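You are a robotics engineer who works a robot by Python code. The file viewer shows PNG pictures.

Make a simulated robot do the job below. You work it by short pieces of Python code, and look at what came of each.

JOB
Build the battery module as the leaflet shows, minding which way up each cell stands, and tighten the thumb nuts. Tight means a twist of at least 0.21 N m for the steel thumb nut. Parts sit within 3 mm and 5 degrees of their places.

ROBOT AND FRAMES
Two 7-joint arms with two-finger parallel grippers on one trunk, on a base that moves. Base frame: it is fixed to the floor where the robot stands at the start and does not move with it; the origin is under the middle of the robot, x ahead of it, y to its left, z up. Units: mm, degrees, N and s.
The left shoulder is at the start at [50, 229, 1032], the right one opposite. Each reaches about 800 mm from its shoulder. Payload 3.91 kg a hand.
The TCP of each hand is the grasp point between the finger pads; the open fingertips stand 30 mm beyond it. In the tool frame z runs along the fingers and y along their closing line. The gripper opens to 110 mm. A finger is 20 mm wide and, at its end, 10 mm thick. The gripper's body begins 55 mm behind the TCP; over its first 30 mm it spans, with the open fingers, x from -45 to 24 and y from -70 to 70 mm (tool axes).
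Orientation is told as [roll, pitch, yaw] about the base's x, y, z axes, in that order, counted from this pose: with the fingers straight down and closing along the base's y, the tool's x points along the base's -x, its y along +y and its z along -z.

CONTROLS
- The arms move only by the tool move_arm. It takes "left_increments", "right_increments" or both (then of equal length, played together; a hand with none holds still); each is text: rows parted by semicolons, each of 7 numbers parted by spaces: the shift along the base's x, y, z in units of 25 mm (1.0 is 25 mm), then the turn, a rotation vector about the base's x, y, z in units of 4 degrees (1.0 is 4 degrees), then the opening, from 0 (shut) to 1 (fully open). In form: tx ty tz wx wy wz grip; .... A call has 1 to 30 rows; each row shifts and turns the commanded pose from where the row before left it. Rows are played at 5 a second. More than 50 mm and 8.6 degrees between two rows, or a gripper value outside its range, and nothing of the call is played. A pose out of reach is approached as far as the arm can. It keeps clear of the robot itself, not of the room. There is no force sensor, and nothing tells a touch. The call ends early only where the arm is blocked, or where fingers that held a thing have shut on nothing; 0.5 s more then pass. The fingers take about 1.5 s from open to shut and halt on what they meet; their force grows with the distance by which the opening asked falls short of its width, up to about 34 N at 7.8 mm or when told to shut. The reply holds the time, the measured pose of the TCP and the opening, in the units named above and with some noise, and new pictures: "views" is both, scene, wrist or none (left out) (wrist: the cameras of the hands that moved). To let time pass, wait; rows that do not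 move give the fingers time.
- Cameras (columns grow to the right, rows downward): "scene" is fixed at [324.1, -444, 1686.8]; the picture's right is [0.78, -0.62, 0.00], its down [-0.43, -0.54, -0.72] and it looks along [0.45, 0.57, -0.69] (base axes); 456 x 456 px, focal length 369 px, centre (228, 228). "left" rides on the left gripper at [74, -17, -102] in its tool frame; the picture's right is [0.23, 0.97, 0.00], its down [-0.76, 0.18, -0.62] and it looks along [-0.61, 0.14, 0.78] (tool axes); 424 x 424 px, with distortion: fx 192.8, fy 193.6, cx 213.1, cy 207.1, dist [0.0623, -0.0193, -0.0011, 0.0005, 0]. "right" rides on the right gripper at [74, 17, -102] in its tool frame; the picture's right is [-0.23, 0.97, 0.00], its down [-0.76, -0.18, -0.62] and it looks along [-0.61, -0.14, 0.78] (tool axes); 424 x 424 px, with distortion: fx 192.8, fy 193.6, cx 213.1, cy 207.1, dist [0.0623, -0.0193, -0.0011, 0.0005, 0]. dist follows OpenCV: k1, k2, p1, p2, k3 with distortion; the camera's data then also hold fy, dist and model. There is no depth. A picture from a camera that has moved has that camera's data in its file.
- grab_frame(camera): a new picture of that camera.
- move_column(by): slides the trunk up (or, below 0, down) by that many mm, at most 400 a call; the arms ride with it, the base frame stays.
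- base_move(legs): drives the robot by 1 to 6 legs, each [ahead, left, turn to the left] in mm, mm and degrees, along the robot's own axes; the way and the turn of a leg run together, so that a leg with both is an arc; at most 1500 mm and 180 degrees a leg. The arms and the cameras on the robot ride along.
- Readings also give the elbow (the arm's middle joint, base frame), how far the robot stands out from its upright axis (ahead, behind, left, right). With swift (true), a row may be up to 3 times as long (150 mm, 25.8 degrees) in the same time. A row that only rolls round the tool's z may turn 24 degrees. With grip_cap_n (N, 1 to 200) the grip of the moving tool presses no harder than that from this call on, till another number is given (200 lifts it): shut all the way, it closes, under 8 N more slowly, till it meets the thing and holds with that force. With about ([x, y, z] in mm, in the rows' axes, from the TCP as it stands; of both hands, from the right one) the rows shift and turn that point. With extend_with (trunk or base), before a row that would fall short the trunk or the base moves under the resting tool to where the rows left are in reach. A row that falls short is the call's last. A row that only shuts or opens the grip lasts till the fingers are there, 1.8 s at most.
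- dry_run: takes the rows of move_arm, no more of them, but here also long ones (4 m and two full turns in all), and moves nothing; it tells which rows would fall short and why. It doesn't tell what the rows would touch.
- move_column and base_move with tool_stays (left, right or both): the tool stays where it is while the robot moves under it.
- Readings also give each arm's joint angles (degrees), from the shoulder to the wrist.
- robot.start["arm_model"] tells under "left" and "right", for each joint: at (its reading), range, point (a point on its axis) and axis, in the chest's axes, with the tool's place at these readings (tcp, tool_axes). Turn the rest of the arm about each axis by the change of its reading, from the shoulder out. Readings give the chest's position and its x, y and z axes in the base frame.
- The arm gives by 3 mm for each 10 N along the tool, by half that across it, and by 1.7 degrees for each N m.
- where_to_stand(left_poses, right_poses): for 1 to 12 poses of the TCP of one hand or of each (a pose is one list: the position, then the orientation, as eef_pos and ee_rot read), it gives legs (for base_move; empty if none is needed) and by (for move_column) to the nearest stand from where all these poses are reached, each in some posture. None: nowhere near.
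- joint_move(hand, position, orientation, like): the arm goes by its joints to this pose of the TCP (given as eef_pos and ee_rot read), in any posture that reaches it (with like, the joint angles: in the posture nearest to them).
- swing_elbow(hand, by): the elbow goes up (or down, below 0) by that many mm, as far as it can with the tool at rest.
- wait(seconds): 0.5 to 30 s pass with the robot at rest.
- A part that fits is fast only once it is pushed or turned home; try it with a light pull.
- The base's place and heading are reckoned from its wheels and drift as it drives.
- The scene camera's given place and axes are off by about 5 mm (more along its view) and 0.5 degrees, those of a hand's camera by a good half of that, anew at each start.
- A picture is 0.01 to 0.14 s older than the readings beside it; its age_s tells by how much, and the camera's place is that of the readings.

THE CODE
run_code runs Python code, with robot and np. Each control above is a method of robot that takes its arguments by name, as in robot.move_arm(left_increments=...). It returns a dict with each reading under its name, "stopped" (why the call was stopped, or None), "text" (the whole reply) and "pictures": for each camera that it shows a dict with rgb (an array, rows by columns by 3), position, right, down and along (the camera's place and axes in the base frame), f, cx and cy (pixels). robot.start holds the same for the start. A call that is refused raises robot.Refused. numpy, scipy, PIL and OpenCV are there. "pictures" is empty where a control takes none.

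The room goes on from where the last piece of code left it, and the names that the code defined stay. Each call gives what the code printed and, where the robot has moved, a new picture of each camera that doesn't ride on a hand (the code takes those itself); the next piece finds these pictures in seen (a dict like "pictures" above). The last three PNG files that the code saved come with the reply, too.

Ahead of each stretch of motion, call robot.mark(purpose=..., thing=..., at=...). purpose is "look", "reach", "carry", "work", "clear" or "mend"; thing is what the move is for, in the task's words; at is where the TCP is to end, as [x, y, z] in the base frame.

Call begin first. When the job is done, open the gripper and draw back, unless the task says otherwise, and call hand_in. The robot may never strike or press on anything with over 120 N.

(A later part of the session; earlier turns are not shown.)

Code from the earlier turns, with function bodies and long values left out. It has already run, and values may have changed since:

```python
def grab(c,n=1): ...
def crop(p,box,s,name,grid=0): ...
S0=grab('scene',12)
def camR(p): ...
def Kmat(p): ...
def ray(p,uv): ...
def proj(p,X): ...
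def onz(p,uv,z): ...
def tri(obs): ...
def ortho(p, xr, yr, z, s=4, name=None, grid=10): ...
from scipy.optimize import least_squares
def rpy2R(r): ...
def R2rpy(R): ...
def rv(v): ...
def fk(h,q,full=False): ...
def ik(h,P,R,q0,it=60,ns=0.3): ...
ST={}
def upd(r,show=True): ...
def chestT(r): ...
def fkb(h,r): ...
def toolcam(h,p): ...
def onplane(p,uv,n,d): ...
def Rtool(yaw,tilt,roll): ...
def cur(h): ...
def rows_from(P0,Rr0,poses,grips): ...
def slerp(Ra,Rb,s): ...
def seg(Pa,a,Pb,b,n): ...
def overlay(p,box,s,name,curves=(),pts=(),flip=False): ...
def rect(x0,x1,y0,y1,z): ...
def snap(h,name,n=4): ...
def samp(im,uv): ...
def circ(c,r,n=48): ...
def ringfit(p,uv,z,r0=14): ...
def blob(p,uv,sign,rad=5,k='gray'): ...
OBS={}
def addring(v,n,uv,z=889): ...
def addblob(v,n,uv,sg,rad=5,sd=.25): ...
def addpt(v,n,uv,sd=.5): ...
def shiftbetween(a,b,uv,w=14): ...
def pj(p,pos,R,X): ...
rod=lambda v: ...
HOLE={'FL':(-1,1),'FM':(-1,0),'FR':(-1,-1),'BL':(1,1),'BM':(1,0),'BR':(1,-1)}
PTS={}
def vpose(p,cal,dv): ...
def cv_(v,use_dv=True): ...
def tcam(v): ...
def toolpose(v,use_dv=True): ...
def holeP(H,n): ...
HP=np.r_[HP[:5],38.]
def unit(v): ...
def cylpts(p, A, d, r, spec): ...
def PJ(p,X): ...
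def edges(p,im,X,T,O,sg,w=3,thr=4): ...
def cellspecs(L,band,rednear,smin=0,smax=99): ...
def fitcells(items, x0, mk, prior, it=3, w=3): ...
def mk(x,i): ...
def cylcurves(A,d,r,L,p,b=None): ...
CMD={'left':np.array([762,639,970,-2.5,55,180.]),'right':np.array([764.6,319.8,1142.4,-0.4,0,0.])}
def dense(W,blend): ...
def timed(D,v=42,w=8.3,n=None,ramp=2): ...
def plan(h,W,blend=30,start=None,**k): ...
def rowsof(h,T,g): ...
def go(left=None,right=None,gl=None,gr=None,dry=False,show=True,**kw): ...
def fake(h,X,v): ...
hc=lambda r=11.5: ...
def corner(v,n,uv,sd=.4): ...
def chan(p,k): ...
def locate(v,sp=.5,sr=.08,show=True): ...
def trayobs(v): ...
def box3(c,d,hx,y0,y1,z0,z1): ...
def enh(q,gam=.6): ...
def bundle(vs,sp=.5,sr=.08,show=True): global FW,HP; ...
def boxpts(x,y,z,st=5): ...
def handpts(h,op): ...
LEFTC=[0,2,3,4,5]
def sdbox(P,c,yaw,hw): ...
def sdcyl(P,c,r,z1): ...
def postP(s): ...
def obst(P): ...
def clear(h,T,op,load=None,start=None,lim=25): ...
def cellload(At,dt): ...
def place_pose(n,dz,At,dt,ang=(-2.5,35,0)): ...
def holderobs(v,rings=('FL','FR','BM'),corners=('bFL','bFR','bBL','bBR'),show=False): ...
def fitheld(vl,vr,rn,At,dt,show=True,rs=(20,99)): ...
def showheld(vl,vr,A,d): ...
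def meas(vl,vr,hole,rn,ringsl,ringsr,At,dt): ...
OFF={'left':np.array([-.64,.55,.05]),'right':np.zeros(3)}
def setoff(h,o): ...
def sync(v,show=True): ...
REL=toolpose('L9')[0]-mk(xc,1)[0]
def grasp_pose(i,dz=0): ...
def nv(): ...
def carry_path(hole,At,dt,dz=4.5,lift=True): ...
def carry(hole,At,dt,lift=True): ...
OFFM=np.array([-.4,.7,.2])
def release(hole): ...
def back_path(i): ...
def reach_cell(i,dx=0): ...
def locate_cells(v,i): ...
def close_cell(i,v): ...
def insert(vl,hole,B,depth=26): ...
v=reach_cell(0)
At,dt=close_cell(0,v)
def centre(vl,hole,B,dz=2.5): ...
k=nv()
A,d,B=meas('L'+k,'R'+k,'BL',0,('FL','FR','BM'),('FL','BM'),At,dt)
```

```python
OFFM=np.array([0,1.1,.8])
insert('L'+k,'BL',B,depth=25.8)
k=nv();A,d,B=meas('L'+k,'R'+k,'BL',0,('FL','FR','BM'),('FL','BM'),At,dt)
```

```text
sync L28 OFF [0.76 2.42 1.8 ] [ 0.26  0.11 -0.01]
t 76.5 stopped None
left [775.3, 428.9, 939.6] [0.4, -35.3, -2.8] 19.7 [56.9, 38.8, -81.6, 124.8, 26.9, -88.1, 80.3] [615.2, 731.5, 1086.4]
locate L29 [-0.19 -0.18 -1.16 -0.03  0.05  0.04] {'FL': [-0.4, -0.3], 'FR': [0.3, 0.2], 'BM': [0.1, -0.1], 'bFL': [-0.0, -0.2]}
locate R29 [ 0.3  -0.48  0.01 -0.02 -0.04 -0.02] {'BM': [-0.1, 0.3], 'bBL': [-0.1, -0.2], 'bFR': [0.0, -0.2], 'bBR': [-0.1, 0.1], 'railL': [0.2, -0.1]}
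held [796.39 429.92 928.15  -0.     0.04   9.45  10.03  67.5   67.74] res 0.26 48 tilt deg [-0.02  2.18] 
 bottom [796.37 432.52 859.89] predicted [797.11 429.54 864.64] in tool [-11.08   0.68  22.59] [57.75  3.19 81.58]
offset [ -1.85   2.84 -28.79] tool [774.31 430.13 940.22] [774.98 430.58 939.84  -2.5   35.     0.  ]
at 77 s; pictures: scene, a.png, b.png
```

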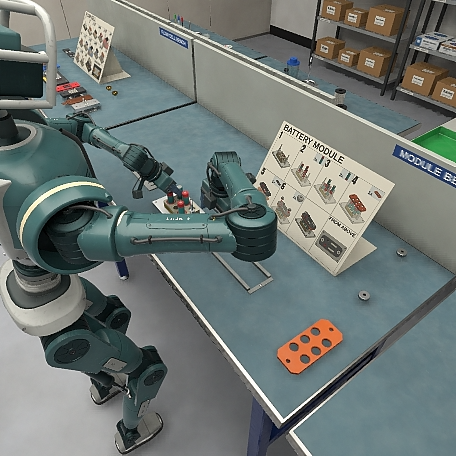

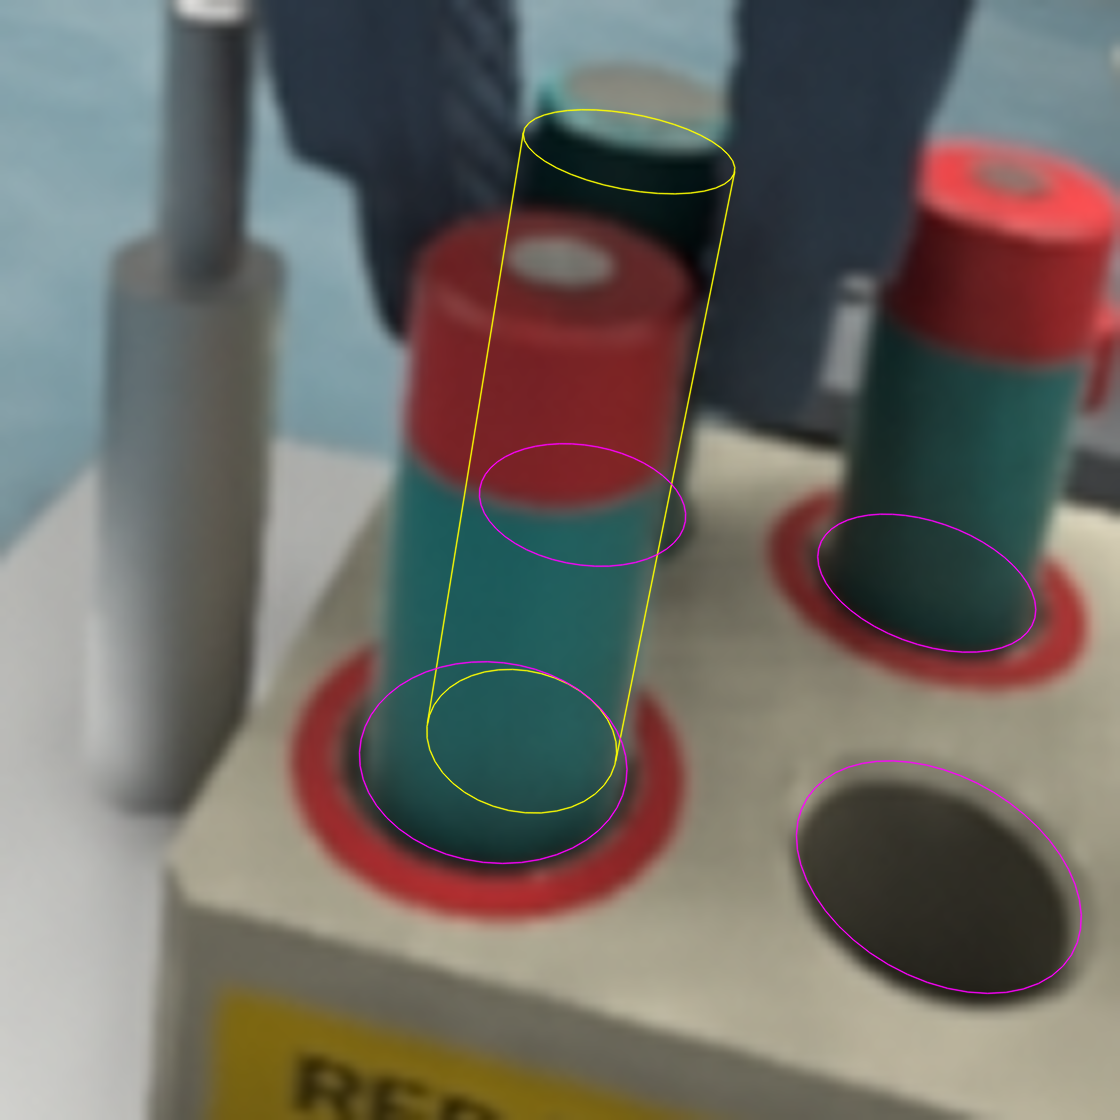

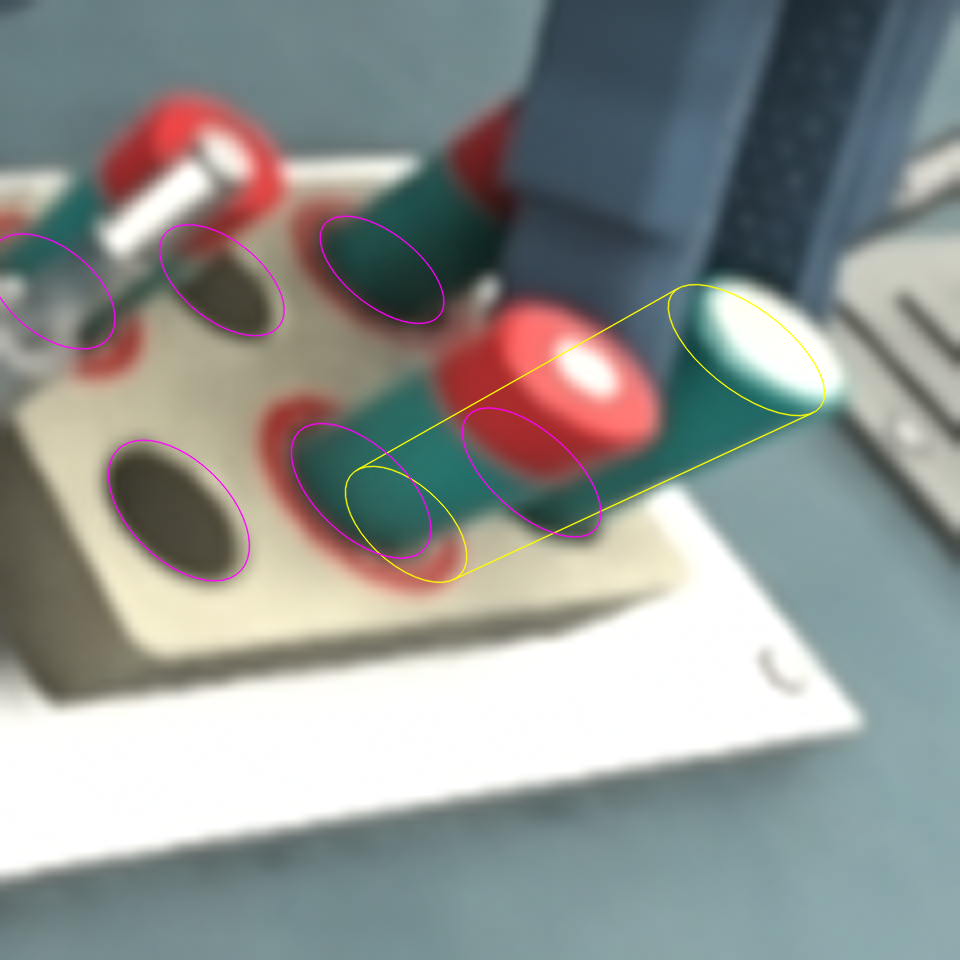

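```python
POSTY=72.3
def back_path(i):
    X=CMD['left'].copy();g=grasp_pose(i)
    W=[X+[0,0,48,0,0,0],[735,max(X[1]+25,455),1015,-2.5,35,18],[755,g[1]-15,955,-2.5,52,162],g+[0,0,24,0,0,0],g]
    return plan('left',W,blend=[10,25,40,8],w=8.4,v=35)
release('BL')
crop(grab('left',2),(130,100,300,250),5,'b.png',10)
v=reach_cell(3)
if v: locate_cells(v,3);print(toolpose(v)[0]-grasp_pose(3)[:3])
```

```text
t 77.1 stopped None
left [775.0, 428.2, 941.0] [-0.1, -34.9, -2.5] 25.9 [56.8, 38.9, -81.4, 124.9, 27.3, -87.9, 80.3] [615.2, 731.5, 1086.4]
27 {('fing', 'post1'): (4.8, 2.7), ('fing', 'FL'): (3.3, 0.0), ('fing', 'BM'): (1.7, 1.0), ('fing', 'BL'): (1.7, 1.0), ('fing', 'c3'): (2.5, 27.0), ('fing', 'c4'): (6.2, 26.0), ('fing', 'bench'): (9.4, 27.0)} every row is in reach
t 82.7 stopped None
left [764.7, 725.4, 890.6] [-0.4, 54.9, 177.1] 31.4 [57.2, 87.5, -104.3, 116.4, -24.9, -29.6, -69.2] [424.6, 861.4, 1197.3]
locate L30 [ 0.6   0.92 -0.19  0.09 -0.02  0.04] {'sR': [-0.1, -0.0], 'sL': [0.1, -0.2], 'tBR': [-0.0, 0.0], 'tBL': [-0.3, 0.4]}
err [ 1.45 -0.4   1.39] [ -0.6   55.07 176.9 ]
cells shift [ 0.19 -0.27  0.22 -0.03 -0.04] 0.09432471453933182 111
[ 1.26 -0.13  1.17]
at 83 s; pictures: scene, b.png, a.png
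```

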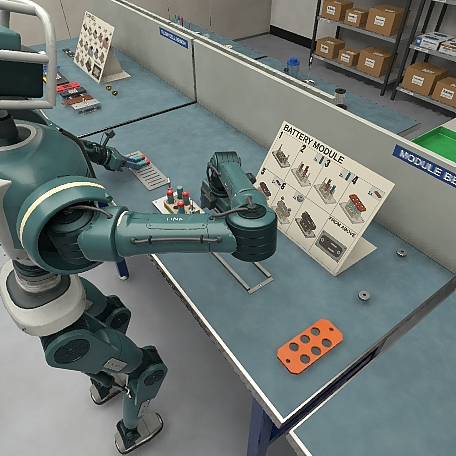

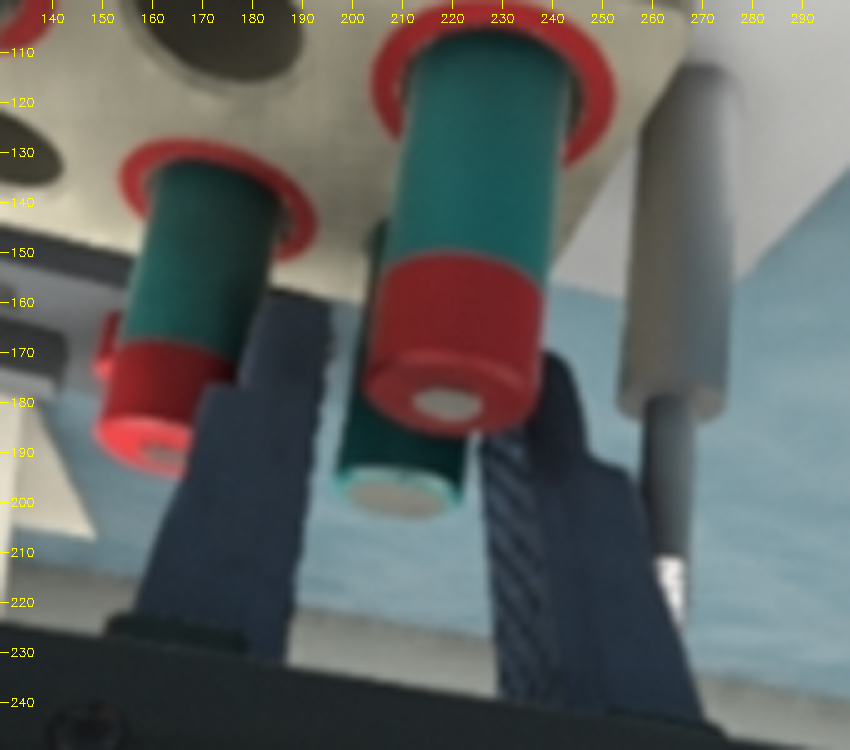

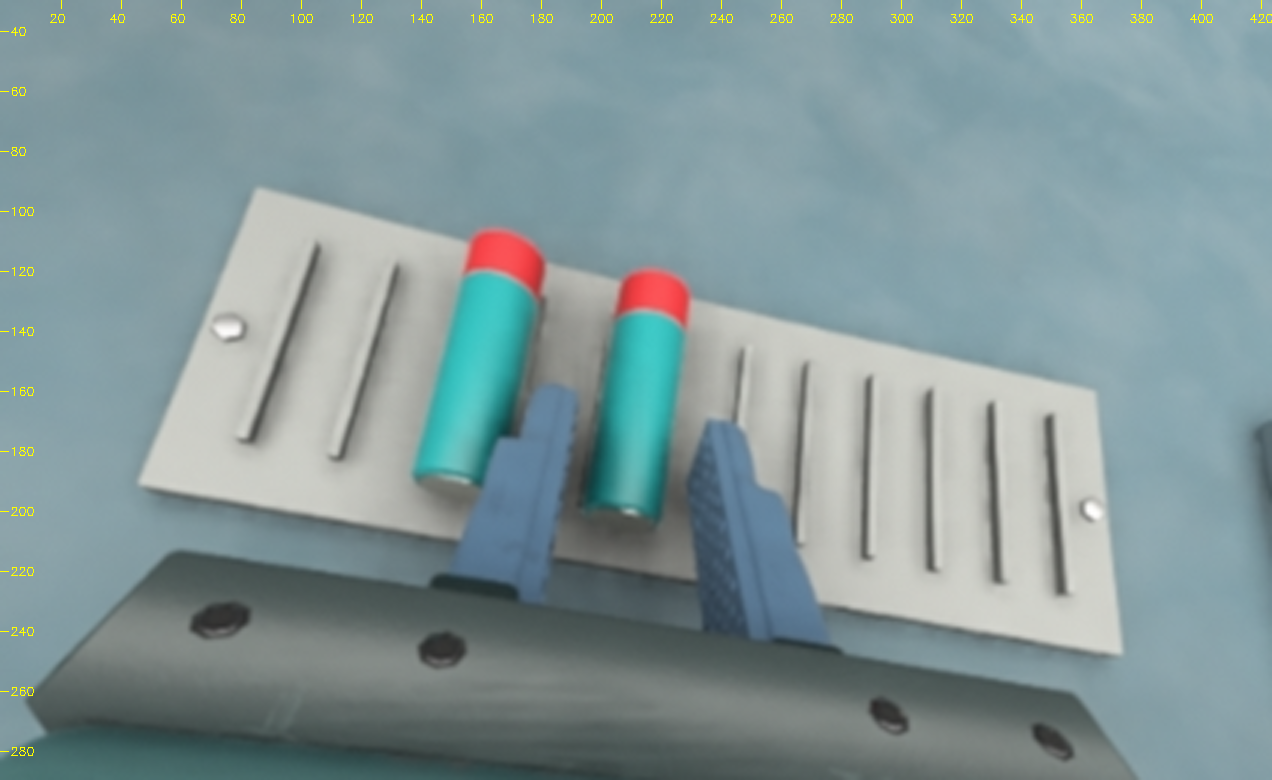

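```python
At,dt=close_cell(3,v)
def carry(hole,At,dt,lift=True):
    setoff('left',[.2,1.3,.8])
    T=carry_path(hole,At,dt,lift=lift);T=np.r_[T,T[-1:],T[-1:]];c_=clear('left',T,20,cellload(At,dt));t=go(left=T,dry=True);print(len(T),c_,t)
    bad=[k for k,v in c_.items() if v[0]<3 and v[1]>1.5]
    if bad or not t.startswith('every'): print('NOT MOVED',bad);return False
    robot.mark(purpose='carry',thing='cell',at=place_pose(hole,-26.3,At,dt)[:3].tolist())
    go(left=T);return True
if 18.5<ST['left_opening']<21:
    LEFTC.remove(3)
    if carry('BR',At,dt):
        k=nv();A,d,B=meas('L'+k,'R'+k,'BR',0,('FL','FR','BM'),(),At,dt)
```

```text
sync L30 OFF [0.96 1.27 1.87] [ 0.34 -0.08 -0.11]
t 83.5 stopped None
left [764.5, 725.4, 890.6] [-0.3, 54.9, 177.4] 19.7 [57.2, 87.6, -104.3, 116.5, -24.9, -29.6, -69.1] [424.6, 861.4, 1197.3]
locate L31 [ 0.5   0.94 -0.22  0.08 -0.01  0.04] {'sR': [-0.1, -0.1], 'sL': [0.0, -0.2], 'tBR': [-0.0, 0.0], 'tBL': [-0.3, 0.5]}
cells shift [ 0.28 -0.27  0.2  -0.03 -0.05] 0.0720644984829772 104
err [ 0.87 -0.02  1.26] [ -0.58  55.07 176.95]
At [-15.47   0.5   19.05] [57.26 -0.8  81.98]
30 {('fing', 'bench'): (9.5, 0.0), ('fing', 'c4'): (8.2, 0.0), ('load', 'bench'): (0.7, 0.0), ('load', 'c4'): (21.0, 1.0), ('load', 'post1'): (8.5, 20.3), ('load', 'FL'): (10.3, 21.3), ('load', 'FR'): (14.0, 25.7), ('load', 'BM'): (12.6, 25.7), ('fing', 'post-1'): (7.8, 30.0), ('load', 'post-1'): (23.0, 26.7), ('load', 'holder'): (4.2, 28.0), ('fing', 'BM'): (12.3, 30.0), ('fing', 'FR'): (15.7, 30.0)} every row is in reach
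t 89.8 stopped None
left [770.6, 358.0, 968.7] [0.2, -35.1, -2.9] 19.7 [62.2, 24.8, -82.5, 120.3, 30.6, -96.7, 84.8] [657.5, 663.0, 1090.3]
locate L32 [-0.92 -0.54 -0.99 -0.05  0.08 -0.  ] {'FL': [0.0, -0.3], 'FR': [-0.2, -0.1], 'BM': [0.1, -0.1]}
locate R32 [ 0.29 -0.44  0.02 -0.03 -0.03 -0.05] {'bBL': [-0.2, -0.3], 'bFR': [0.0, 0.0], 'bBR': [-0.1, 0.1], 'railL': [0.2, -0.0]}
held [793.87 358.34 961.1   -0.    -0.01   9.31   8.86  67.5   69.64] res 0.14 92 tilt deg [-0.16 -0.32] 
 bottom [793.68 357.95 892.81] predicted [794.71 358.09 892.89] in tool [-14.63   0.34  18.57] [57.33 -0.84 81.93]
offset [-1.33  0.19  4.13] tool [771.26 359.06 967.99] [771.35 358.84 968.21  -2.5   35.     0.  ]
at 90 s; pictures: scene, a.png, b.png
```

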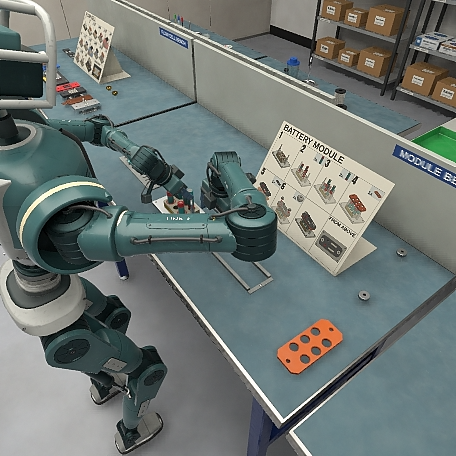

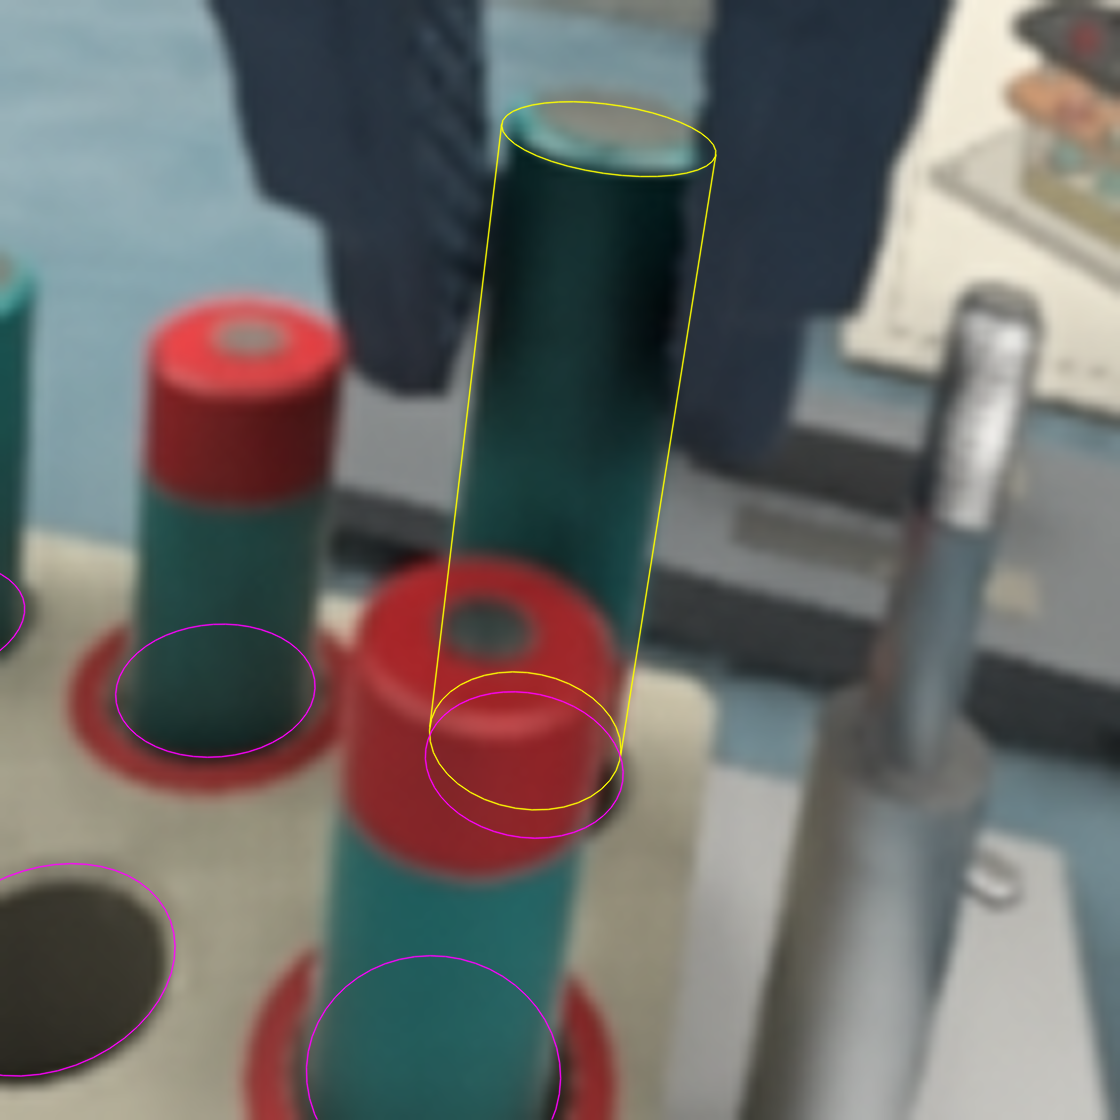

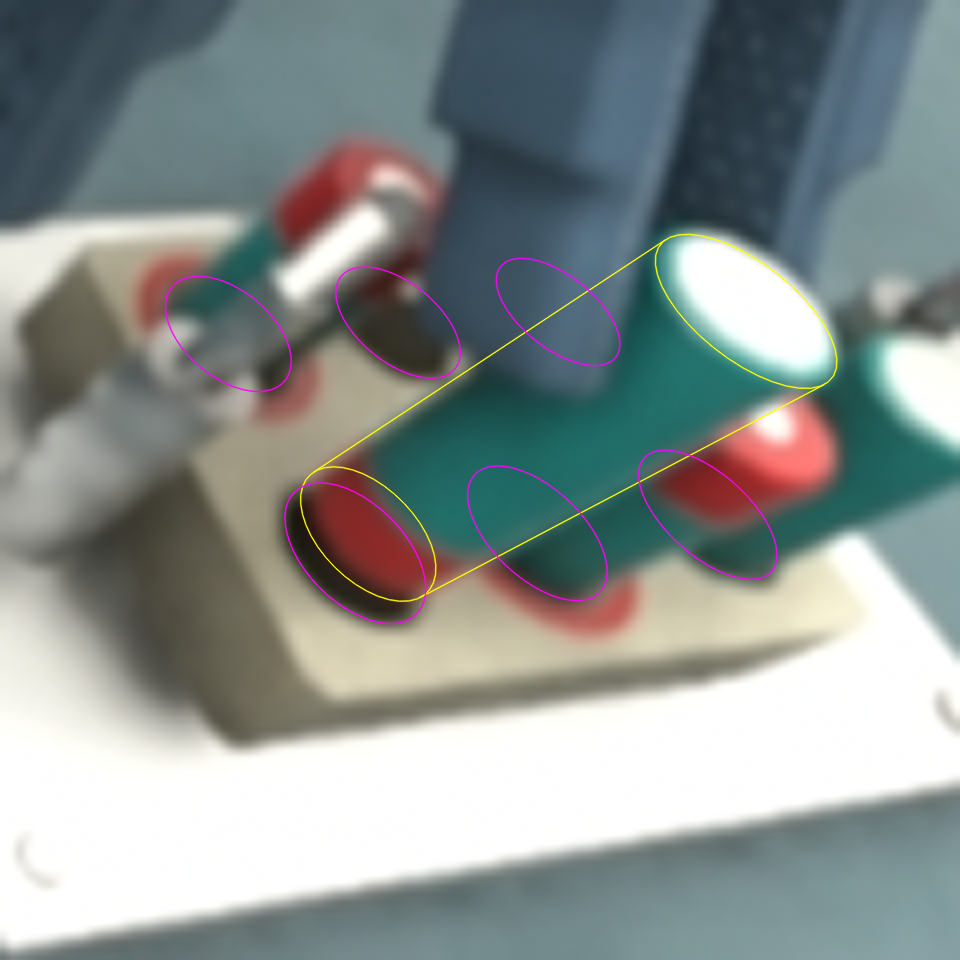

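```python
insert('L'+k,'BR',B+[.2,0,0],depth=24.8)
def peek(ringsl=('FL','FR','BM')):
    k=nv();vl='L'+k;snap('left',vl);holderobs(vl,rings=ringsl,corners=('bFL',));locate(vl);print(toolpose(vl)[0],CMD['left'])
    snap('right','R'+k)
    overlay(cv_(vl),(110,80,320,240),5,'a.png',[circ(np.r_[holeP(HP,n)[:2],932],10.5) for n in HOLE],flip=True);overlay(cv_('R'+k),(0,100,160,220),6,'b.png',flip=True)
peek()
```

```text
sync L32 OFF [0.12 1.52 0.58] [ 0.16  0.16 -0.24]
t 91.7 stopped None
left [773.1, 359.2, 941.2] [0.1, -35.1, -2.9] 19.7 [60.5, 25.1, -85.6, 118.1, 27.4, -93.0, 85.8] [654.0, 664.9, 1080.0]
locate L33 [-0.94  0.05 -1.69 -0.02  0.08  0.02] {'FL': [-0.0, -0.3], 'FR': [0.1, -0.1], 'BM': [0.0, -0.0]}
[771.81 358.72 940.14] [772.39 358.87 939.07  -2.5   35.     0.  ]
at 92 s; pictures: scene, a.png, b.png
```

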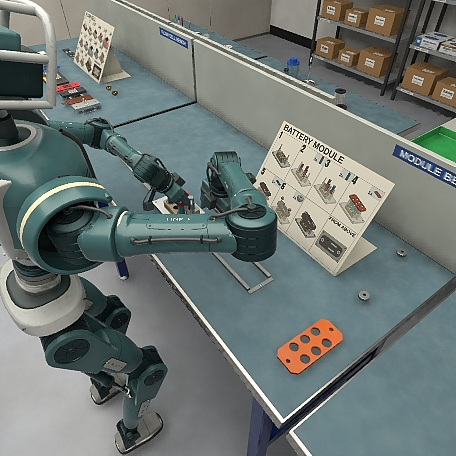

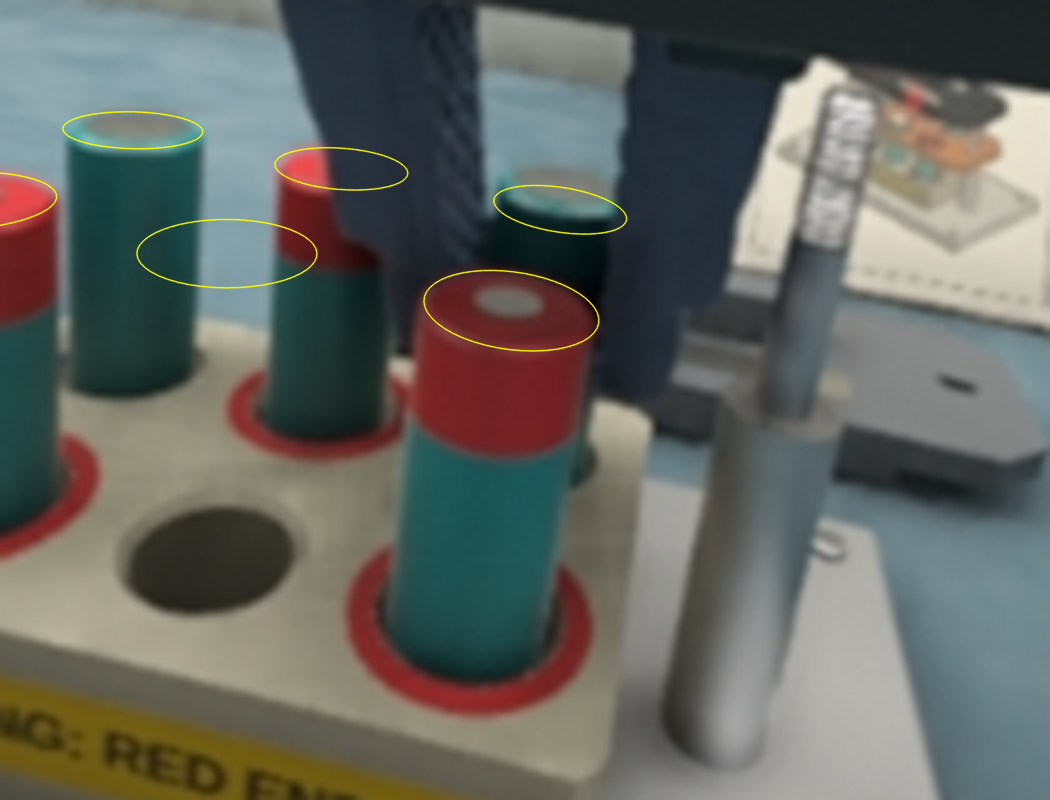

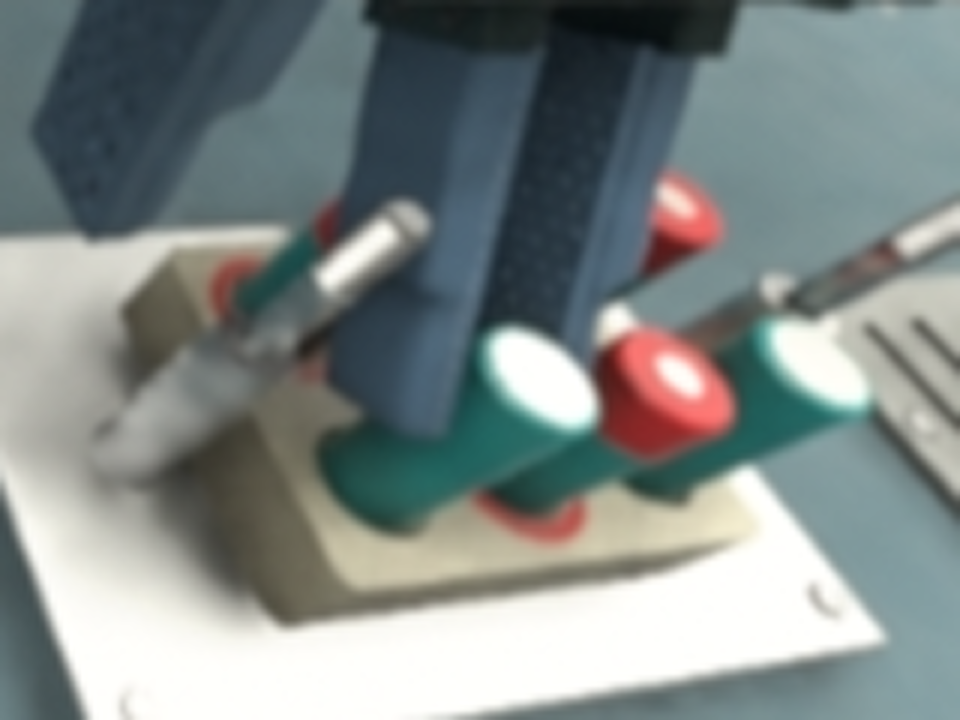

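```python
release('BR')
v=reach_cell(4)
if v: locate_cells(v,4);print(toolpose(v)[0]-grasp_pose(4)[:3])
```

```text
t 92.2 stopped None
left [773.1, 359.2, 941.0] [0.0, -35.0, -2.3] 25.8 [60.4, 24.9, -85.6, 118.0, 27.3, -93.4, 86.2] [651.2, 665.0, 1082.2]
28 {('fing', 'post-1'): (4.4, 1.7), ('fing', 'BM'): (2.4, 0.0), ('fing', 'FR'): (4.3, 0.0), ('fing', 'BR'): (2.4, 0.0), ('fing', 'c4'): (2.5, 28.0), ('fing', 'bench'): (9.4, 28.0)} every row is in reach
t 98.2 stopped None
left [764.1, 770.8, 889.2] [0.2, 55.3, 177.6] 31.7 [61.6, 90.7, -108.4, 110.5, -34.8, -21.4, -58.9] [411.7, 862.7, 1210.4]
locate L34 [ 0.16 -0.95 -0.33  0.01  0.02 -0.12] {'sR': [0.1, 0.2], 'sL': [0.3, -0.3], 'tBR': [-0.4, 0.1], 'tBL': [-0.2, 0.2]}
err [-0.74  2.45  1.73] [  0.36  55.23 177.46]
cells shift [ 0.3   0.06  0.14 -0.08 -0.05] 0.05926659928530423 69
[-1.03  2.39  1.59]
at 98 s; pictures: scene, a.png
```

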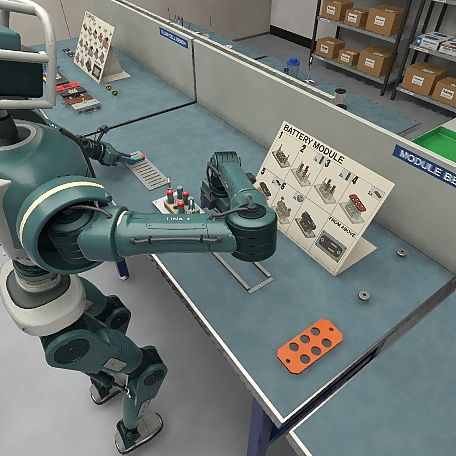

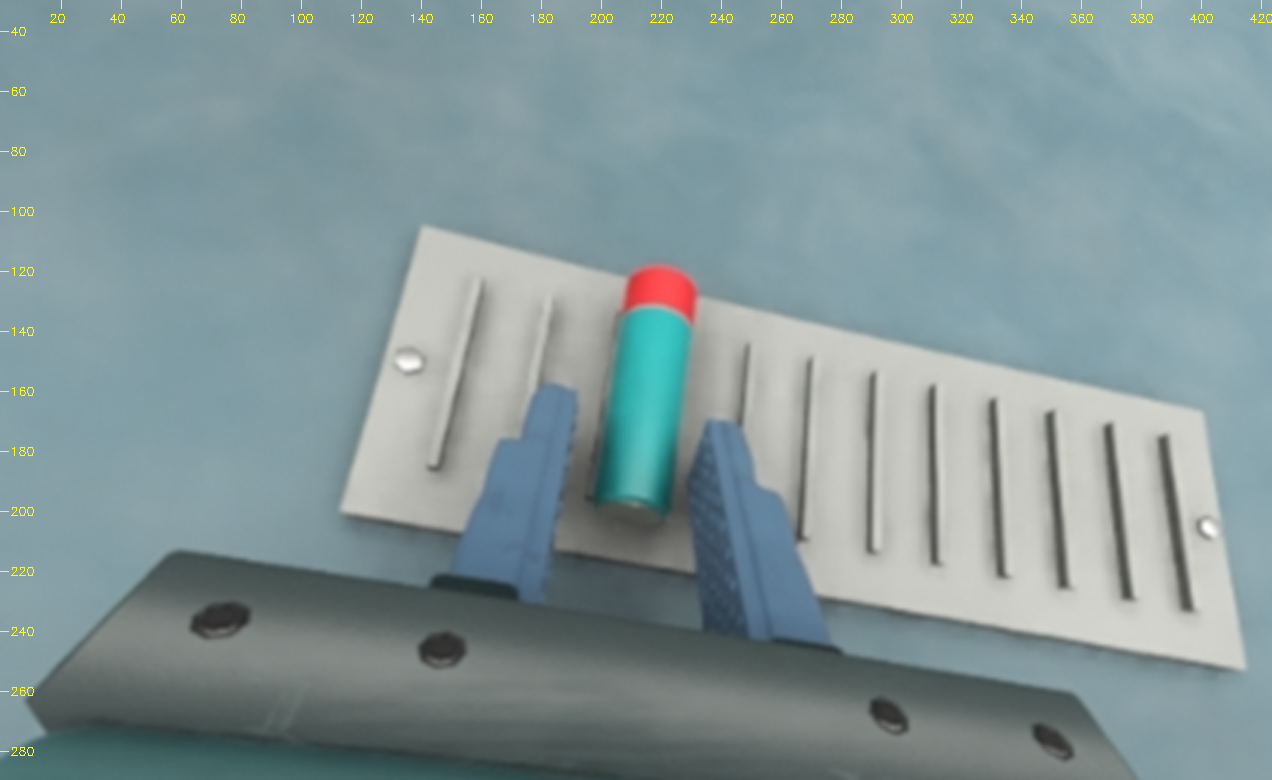

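```python
At,dt=close_cell(4,v)
if 18.5<ST['left_opening']<21:
    LEFTC.remove(4)
    if carry('FM',At,dt):
        k=nv();A,d,B=meas('L'+k,'R'+k,'FM',0,('FL','FR'),('BM',),At,dt)
```

```text
sync L34 OFF [-1.33  3.79  2.29] [-0.21 -0.22 -0.33]
t 99.5 stopped None
left [764.3, 769.6, 887.6] [0.2, 55.2, 177.5] 19.8 [61.5, 90.4, -108.5, 110.5, -34.9, -21.6, -58.8] [413.9, 860.8, 1208.8]
locate L35 [ 0.4   0.    0.62  0.   -0.03 -0.05] {'sR': [0.1, 0.1], 'sL': [0.0, -0.4], 'tBR': [-0.2, 0.1], 'tBL': [-0.2, 0.3]}
cells shift [ 0.36  0.56  0.14 -0.   -0.13] 0.12852737304130563 64
err [-1.09  0.37  0.44] [  0.13  55.29 177.36]
At [-13.74   0.5   20.16] [56.94 -0.8  82.2 ]
29 {('fing', 'bench'): (8.5, 0.0), ('load', 'bench'): (0.3, 0.0), ('load', 'post1'): (17.1, 21.7), ('load', 'FL'): (10.1, 24.3), ('load', 'BM'): (16.9, 25.0), ('load', 'FR'): (15.0, 29.0), ('load', 'holder'): (4.2, 27.0), ('fing', 'FL'): (13.3, 29.0), ('fing', 'FR'): (13.3, 29.0)} every row is in reach
t 105.4 stopped None
left [733.8, 395.8, 969.2] [-0.2, -35.0, -2.5] 19.8 [61.2, 32.4, -84.5, 131.3, 29.5, -98.4, 88.4] [639.0, 700.3, 1091.5]
locate L36 [-0.75  0.02 -0.58 -0.    0.08  0.02] {'FL': [-0.2, -0.2], 'FR': [0.1, -0.1], 'bFL': [0.2, -0.1]}
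locate R36 [ 0.33 -0.51 -0.01 -0.03 -0.04 -0.04] {'bBL': [-0.2, -0.2], 'bFR': [0.1, 0.0], 'bBR': [-0.1, 0.1], 'railL': [0.2, -0.1]}
held [755.22 395.52 960.14   0.    -0.01   9.39   8.84  68.7   66.73] res 0.23 101 tilt deg [ 0.14 -0.42] 
 bottom [755.39 395.01 891.84] predicted [755.87 395.01 891.91] in tool [-13.31   0.3   19.94] [56.93 -0.53 82.21]
offset [-3.33 -0.4   3.16] tool [732.92 396.24 968.9 ] [735.58 396.47 970.11  -2.5   35.     0.  ]
at 105 s; pictures: scene, a.png, b.png
```

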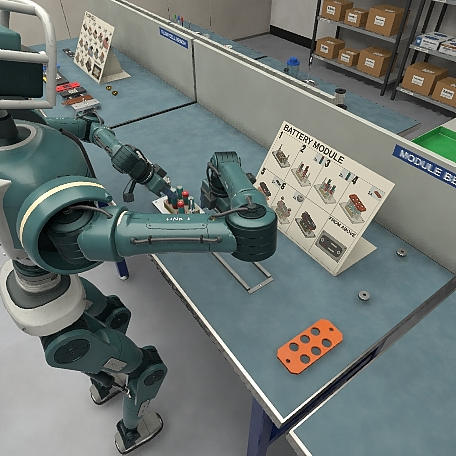

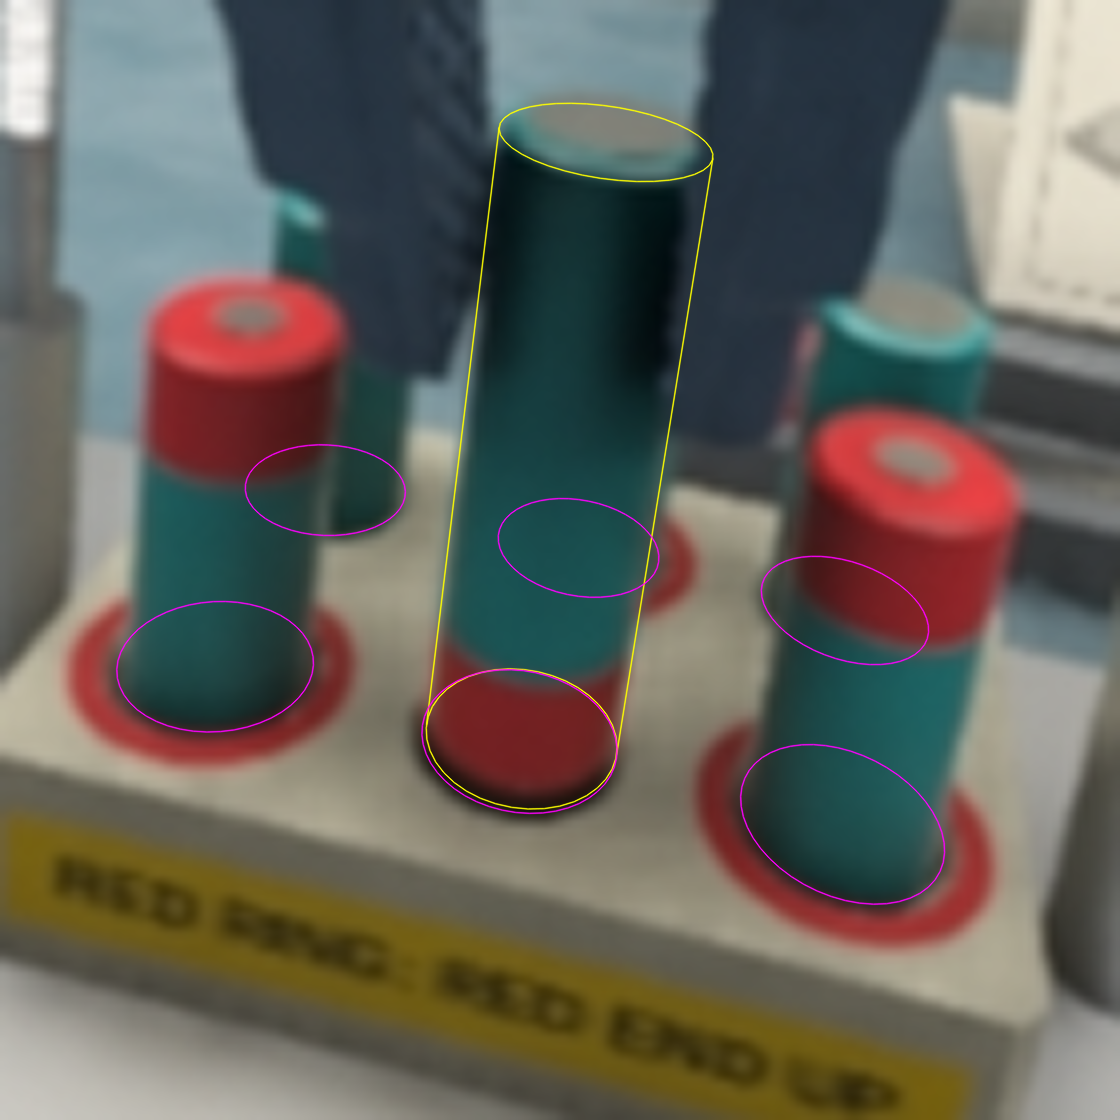

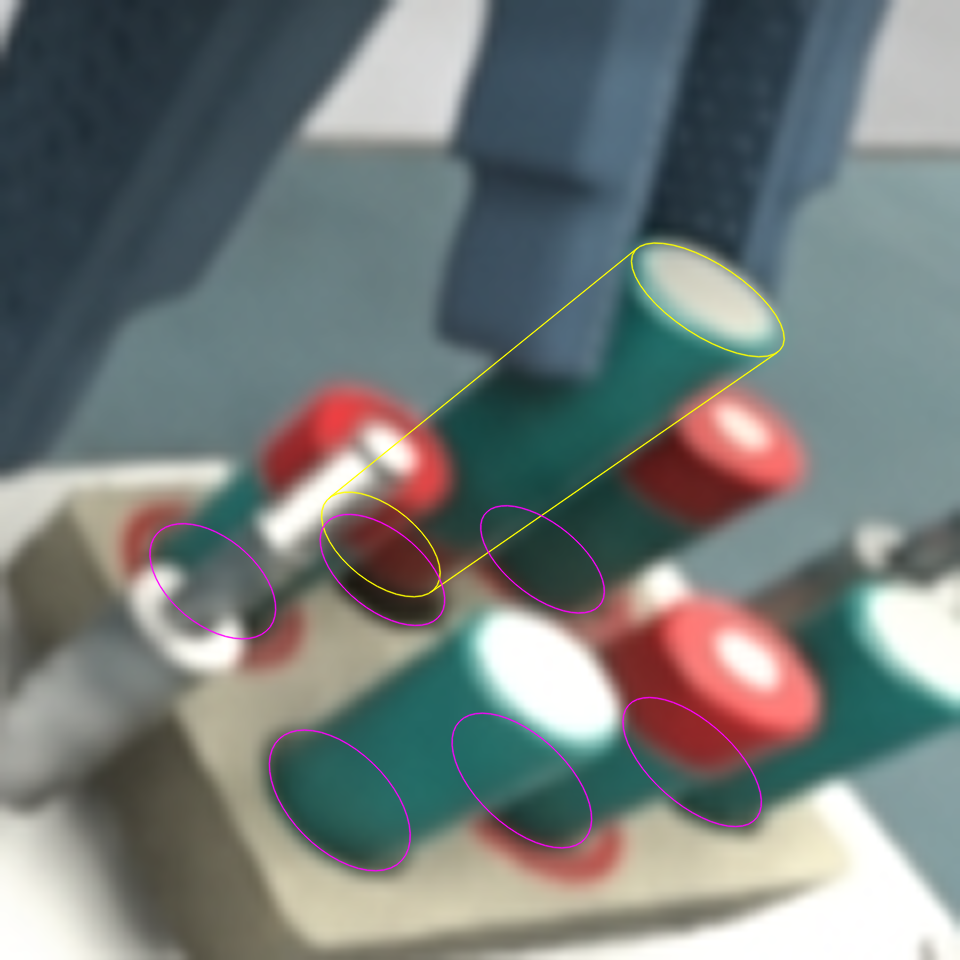

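```python
centre('L'+k,'FM',B+[.3,0,0])
k=nv();A,d,B=meas('L'+k,'R'+k,'FM',0,('FL','FR'),('BM',),At,dt)
if np.abs((B-holeP(HP,'FM'))[:2]).max()<1.6:
    insert('L'+k,'FM',B+[.3,0,0],depth=26);peek(('FL','FR'))
```

```text
sync L36 OFF [-2.46  1.07 -0.41] [-0.1   0.14 -0.09]
t 106.1 stopped None
left [739.0, 396.2, 967.5] [-0.2, -35.0, -2.6] 19.8 [61.2, 32.5, -84.2, 130.5, 29.7, -97.8, 87.8] [639.0, 700.3, 1091.5]
locate L37 [-0.59 -0.07 -1.   -0.02  0.08  0.01] {'FL': [-0.2, -0.3], 'FR': [0.2, -0.1], 'bFL': [0.0, -0.1]}
locate R37 [ 0.29 -0.58  0.05 -0.03 -0.03 -0.05] {'bBL': [-0.3, -0.2], 'bFR': [0.1, 0.0], 'bBR': [-0.1, 0.0], 'railL': [0.2, -0.0]}
held [759.3  395.71 959.59   0.01  -0.01   9.35   8.77  68.97  68.54] res 0.26 108 tilt deg [ 0.64 -0.42] 
 bottom [760.06 395.21 891.29] predicted [760.04 395.17 891.68] in tool [-13.04   0.32  20.15] [56.22 -0.47 82.7 ]
offset [ 1.34 -0.2   2.61] tool [737.1  396.45 968.67] [735.95 396.64 968.23  -2.5   35.     0.  ]
sync L37 OFF [-0.82  0.89  0.26] [-0.11  0.14 -0.18]
t 108.4 stopped None
left [737.7, 395.5, 941.1] [-0.2, -35.2, -2.6] 19.8 [58.3, 32.7, -86.9, 128.5, 24.9, -94.9, 88.2] [634.2, 698.3, 1080.9]
locate L38 [-0.56 -0.21 -1.47 -0.05  0.08  0.02] {'FL': [-0.3, -0.2], 'FR': [0.2, 0.1], 'bFL': [0.0, -0.4]}
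[735.73 396.17 941.04] [735.46 396.65 940.05  -2.5   35.     0.  ]
at 108 s; pictures: scene, a.png, b.png
```

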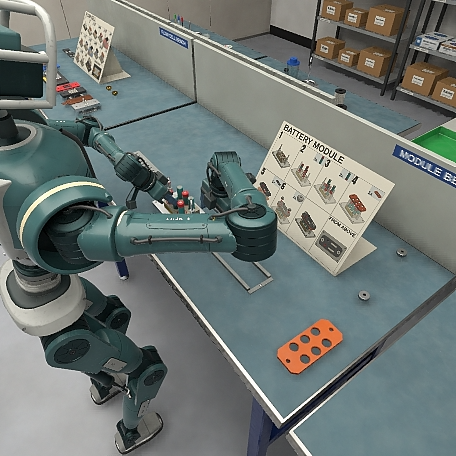

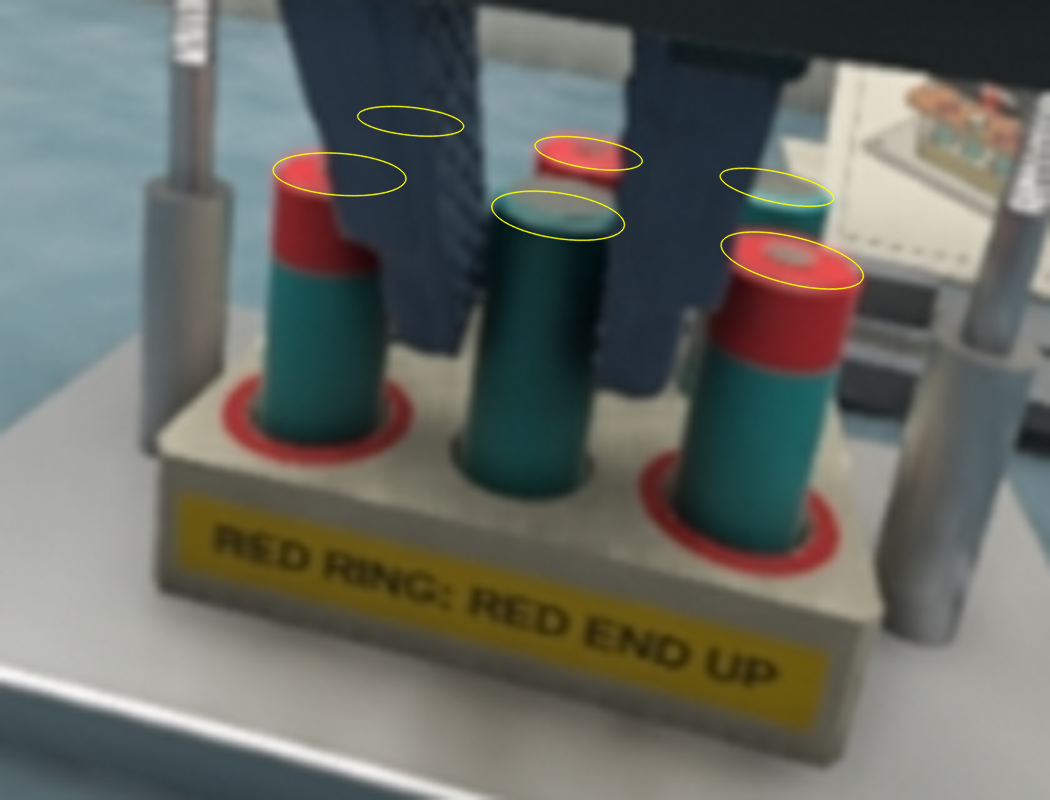

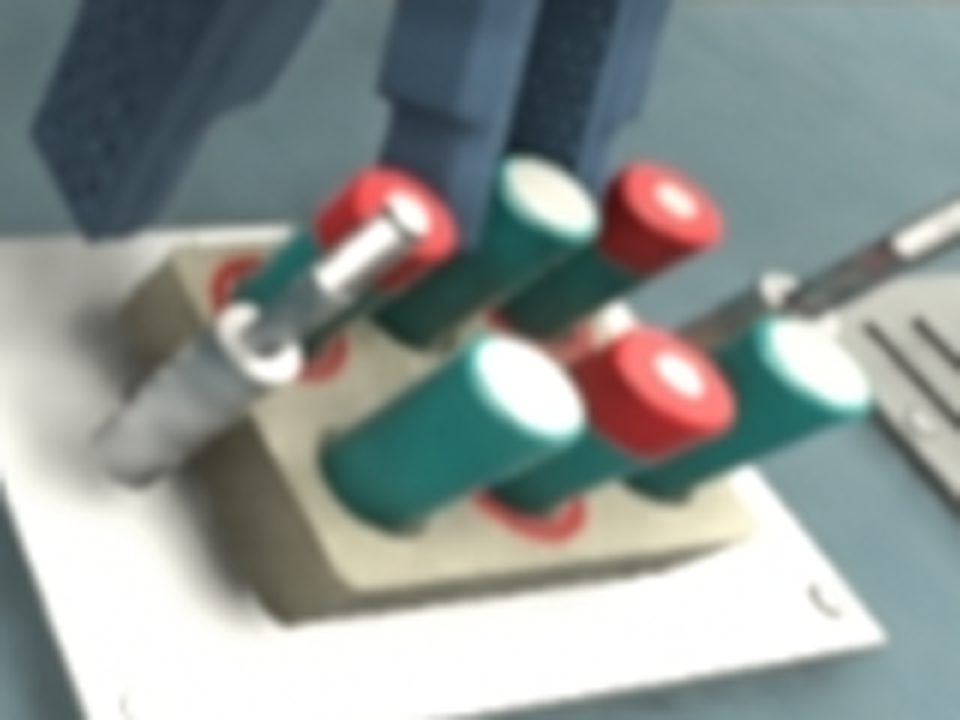

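```python
release('FM')
S0['dist']=np.zeros(5);S0['fy']=S0['f'];S0['cx']=S0['cy']=227.5
so={'bFL':(151.3,201.3),'bFR':(182.3,235.8),'bBR':(213.4,220.2),'bBL':(181.2,189.2),'lidL':tuple(blob(S0,(212.5,193.9),-1,3)),'railL':tuple(blob(S0,(213.3,237),1,2.5)),
 'FL':(170.5,201.2),'FR':(181.4,212.3),'BM':(185.6,202.5),'FM':tuple(blob(S0,(175.9,206.8),-1,4.5)),'BL':tuple(blob(S0,(180.3,197),-1,4.5)),'tFR':(149.6,189.6)}
PA=dict(PTS);PA.update({n:holeP(HP,n) for n in HOLE})
PA['railR']=onz(cv_('R2'),OBS['R2']['railR'][0],PTS['railL'][2]);so['railR']=tuple(blob(S0,(260,284.8),1,2.5))
X=np.array([PA[n] for n in so]);U=np.array(list(so.values()))
f=lambda d:np.r_[d/[7,7,7,.5,.5,.6],((pj(S0,*vpose(S0,np.zeros(6),d),X)-U)/.3).ravel()]
s=least_squares(f,np.zeros(6),loss='soft_l1');print(s.x,dict(zip(so,np.round(s.fun[6:].reshape(-1,2)*.3,1).tolist())))
def scam(p):
    q=dict(p);q.update({k:S0[k] for k in('dist','fy','cx','cy')});q['position'],q['_R']=vpose(S0,np.zeros(6),SD);q['right'],q['down'],q['along']=q['_R'].T;return q
SD=s.x;SC=scam(S0)
h1=onz(SC,blob(S0,(287.4,360.3),-1,4,'R'),858);h2=onz(SC,blob(S0,(330.8,329),-1,4,'R'),858);print(h1,h2,np.linalg.norm(h1-h2),np.degrees(np.arctan2(*(h2-h1)[1::-1])))
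n1=onz(SC,blob(S0,(363.9,294.3),-1,3),866);n2=onz(SC,blob(S0,(401.6,250.9),-1,3),866);print(n1,n2)
print('leaflet',onz(SC,[(334.6,276),(244.3,200.3),(376.8,247.3)],853),'edge',onz(SC,[(282,418),(66,142)],853))
ortho(SC,(650,870),(-290,-130),858,5,'a.png',10);crop(S0,(350,240,415,305),16,'b.png',5)
LW=[745,570,1010,-25,35,0]
overlay(fake('left',LW,'L38'),(0,0,424,424),2,'c.png',hc()+[np.array([postP(s),postP(s)-[0,0,100]]) for s in(1,-1)])
```

```text
t 109.6 stopped None
left [737.5, 395.3, 941.0] [-0.2, -35.2, -2.6] 25.4 [58.2, 32.7, -86.9, 128.5, 24.9, -94.9, 88.2] [634.2, 698.3, 1080.9]
[-2.48 -1.07 -1.53  0.11  0.38  0.15] {'bFL': [0.4, 0.0], 'bFR': [0.1, -0.2], 'bBR': [-0.4, 0.5], 'bBL': [-0.2, -0.1], 'lidL': [0.2, -0.1], 'railL': [0.2, 0.1], 'FL': [0.0, -0.1], 'FR': [-0.0, 0.3], 'BM': [0.1, -0.1], 'FM': [0.0, -0.2], 'BL': [0.1, -0.2], 'tFR': [-0.8, 0.2], 'railR': [-0.1, 0.0]}
[ 681.54 -207.69  858.  ] [ 825.62 -215.98  858.  ] 144.31871526133258 -3.2933424247663234
[ 971.98 -204.22  866.  ] [1190.59 -176.5   866.  ]
leaflet [[ 969.45 -108.77  853.  ]
 [ 986.13  311.68  853.  ]
 [1158.49 -115.9   853.  ]] edge [[ 583.83 -289.89  853.  ]
 [ 638.74 1094.43  853.  ]]
at 110 s; pictures: scene, a.png, b.png, c.png
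```

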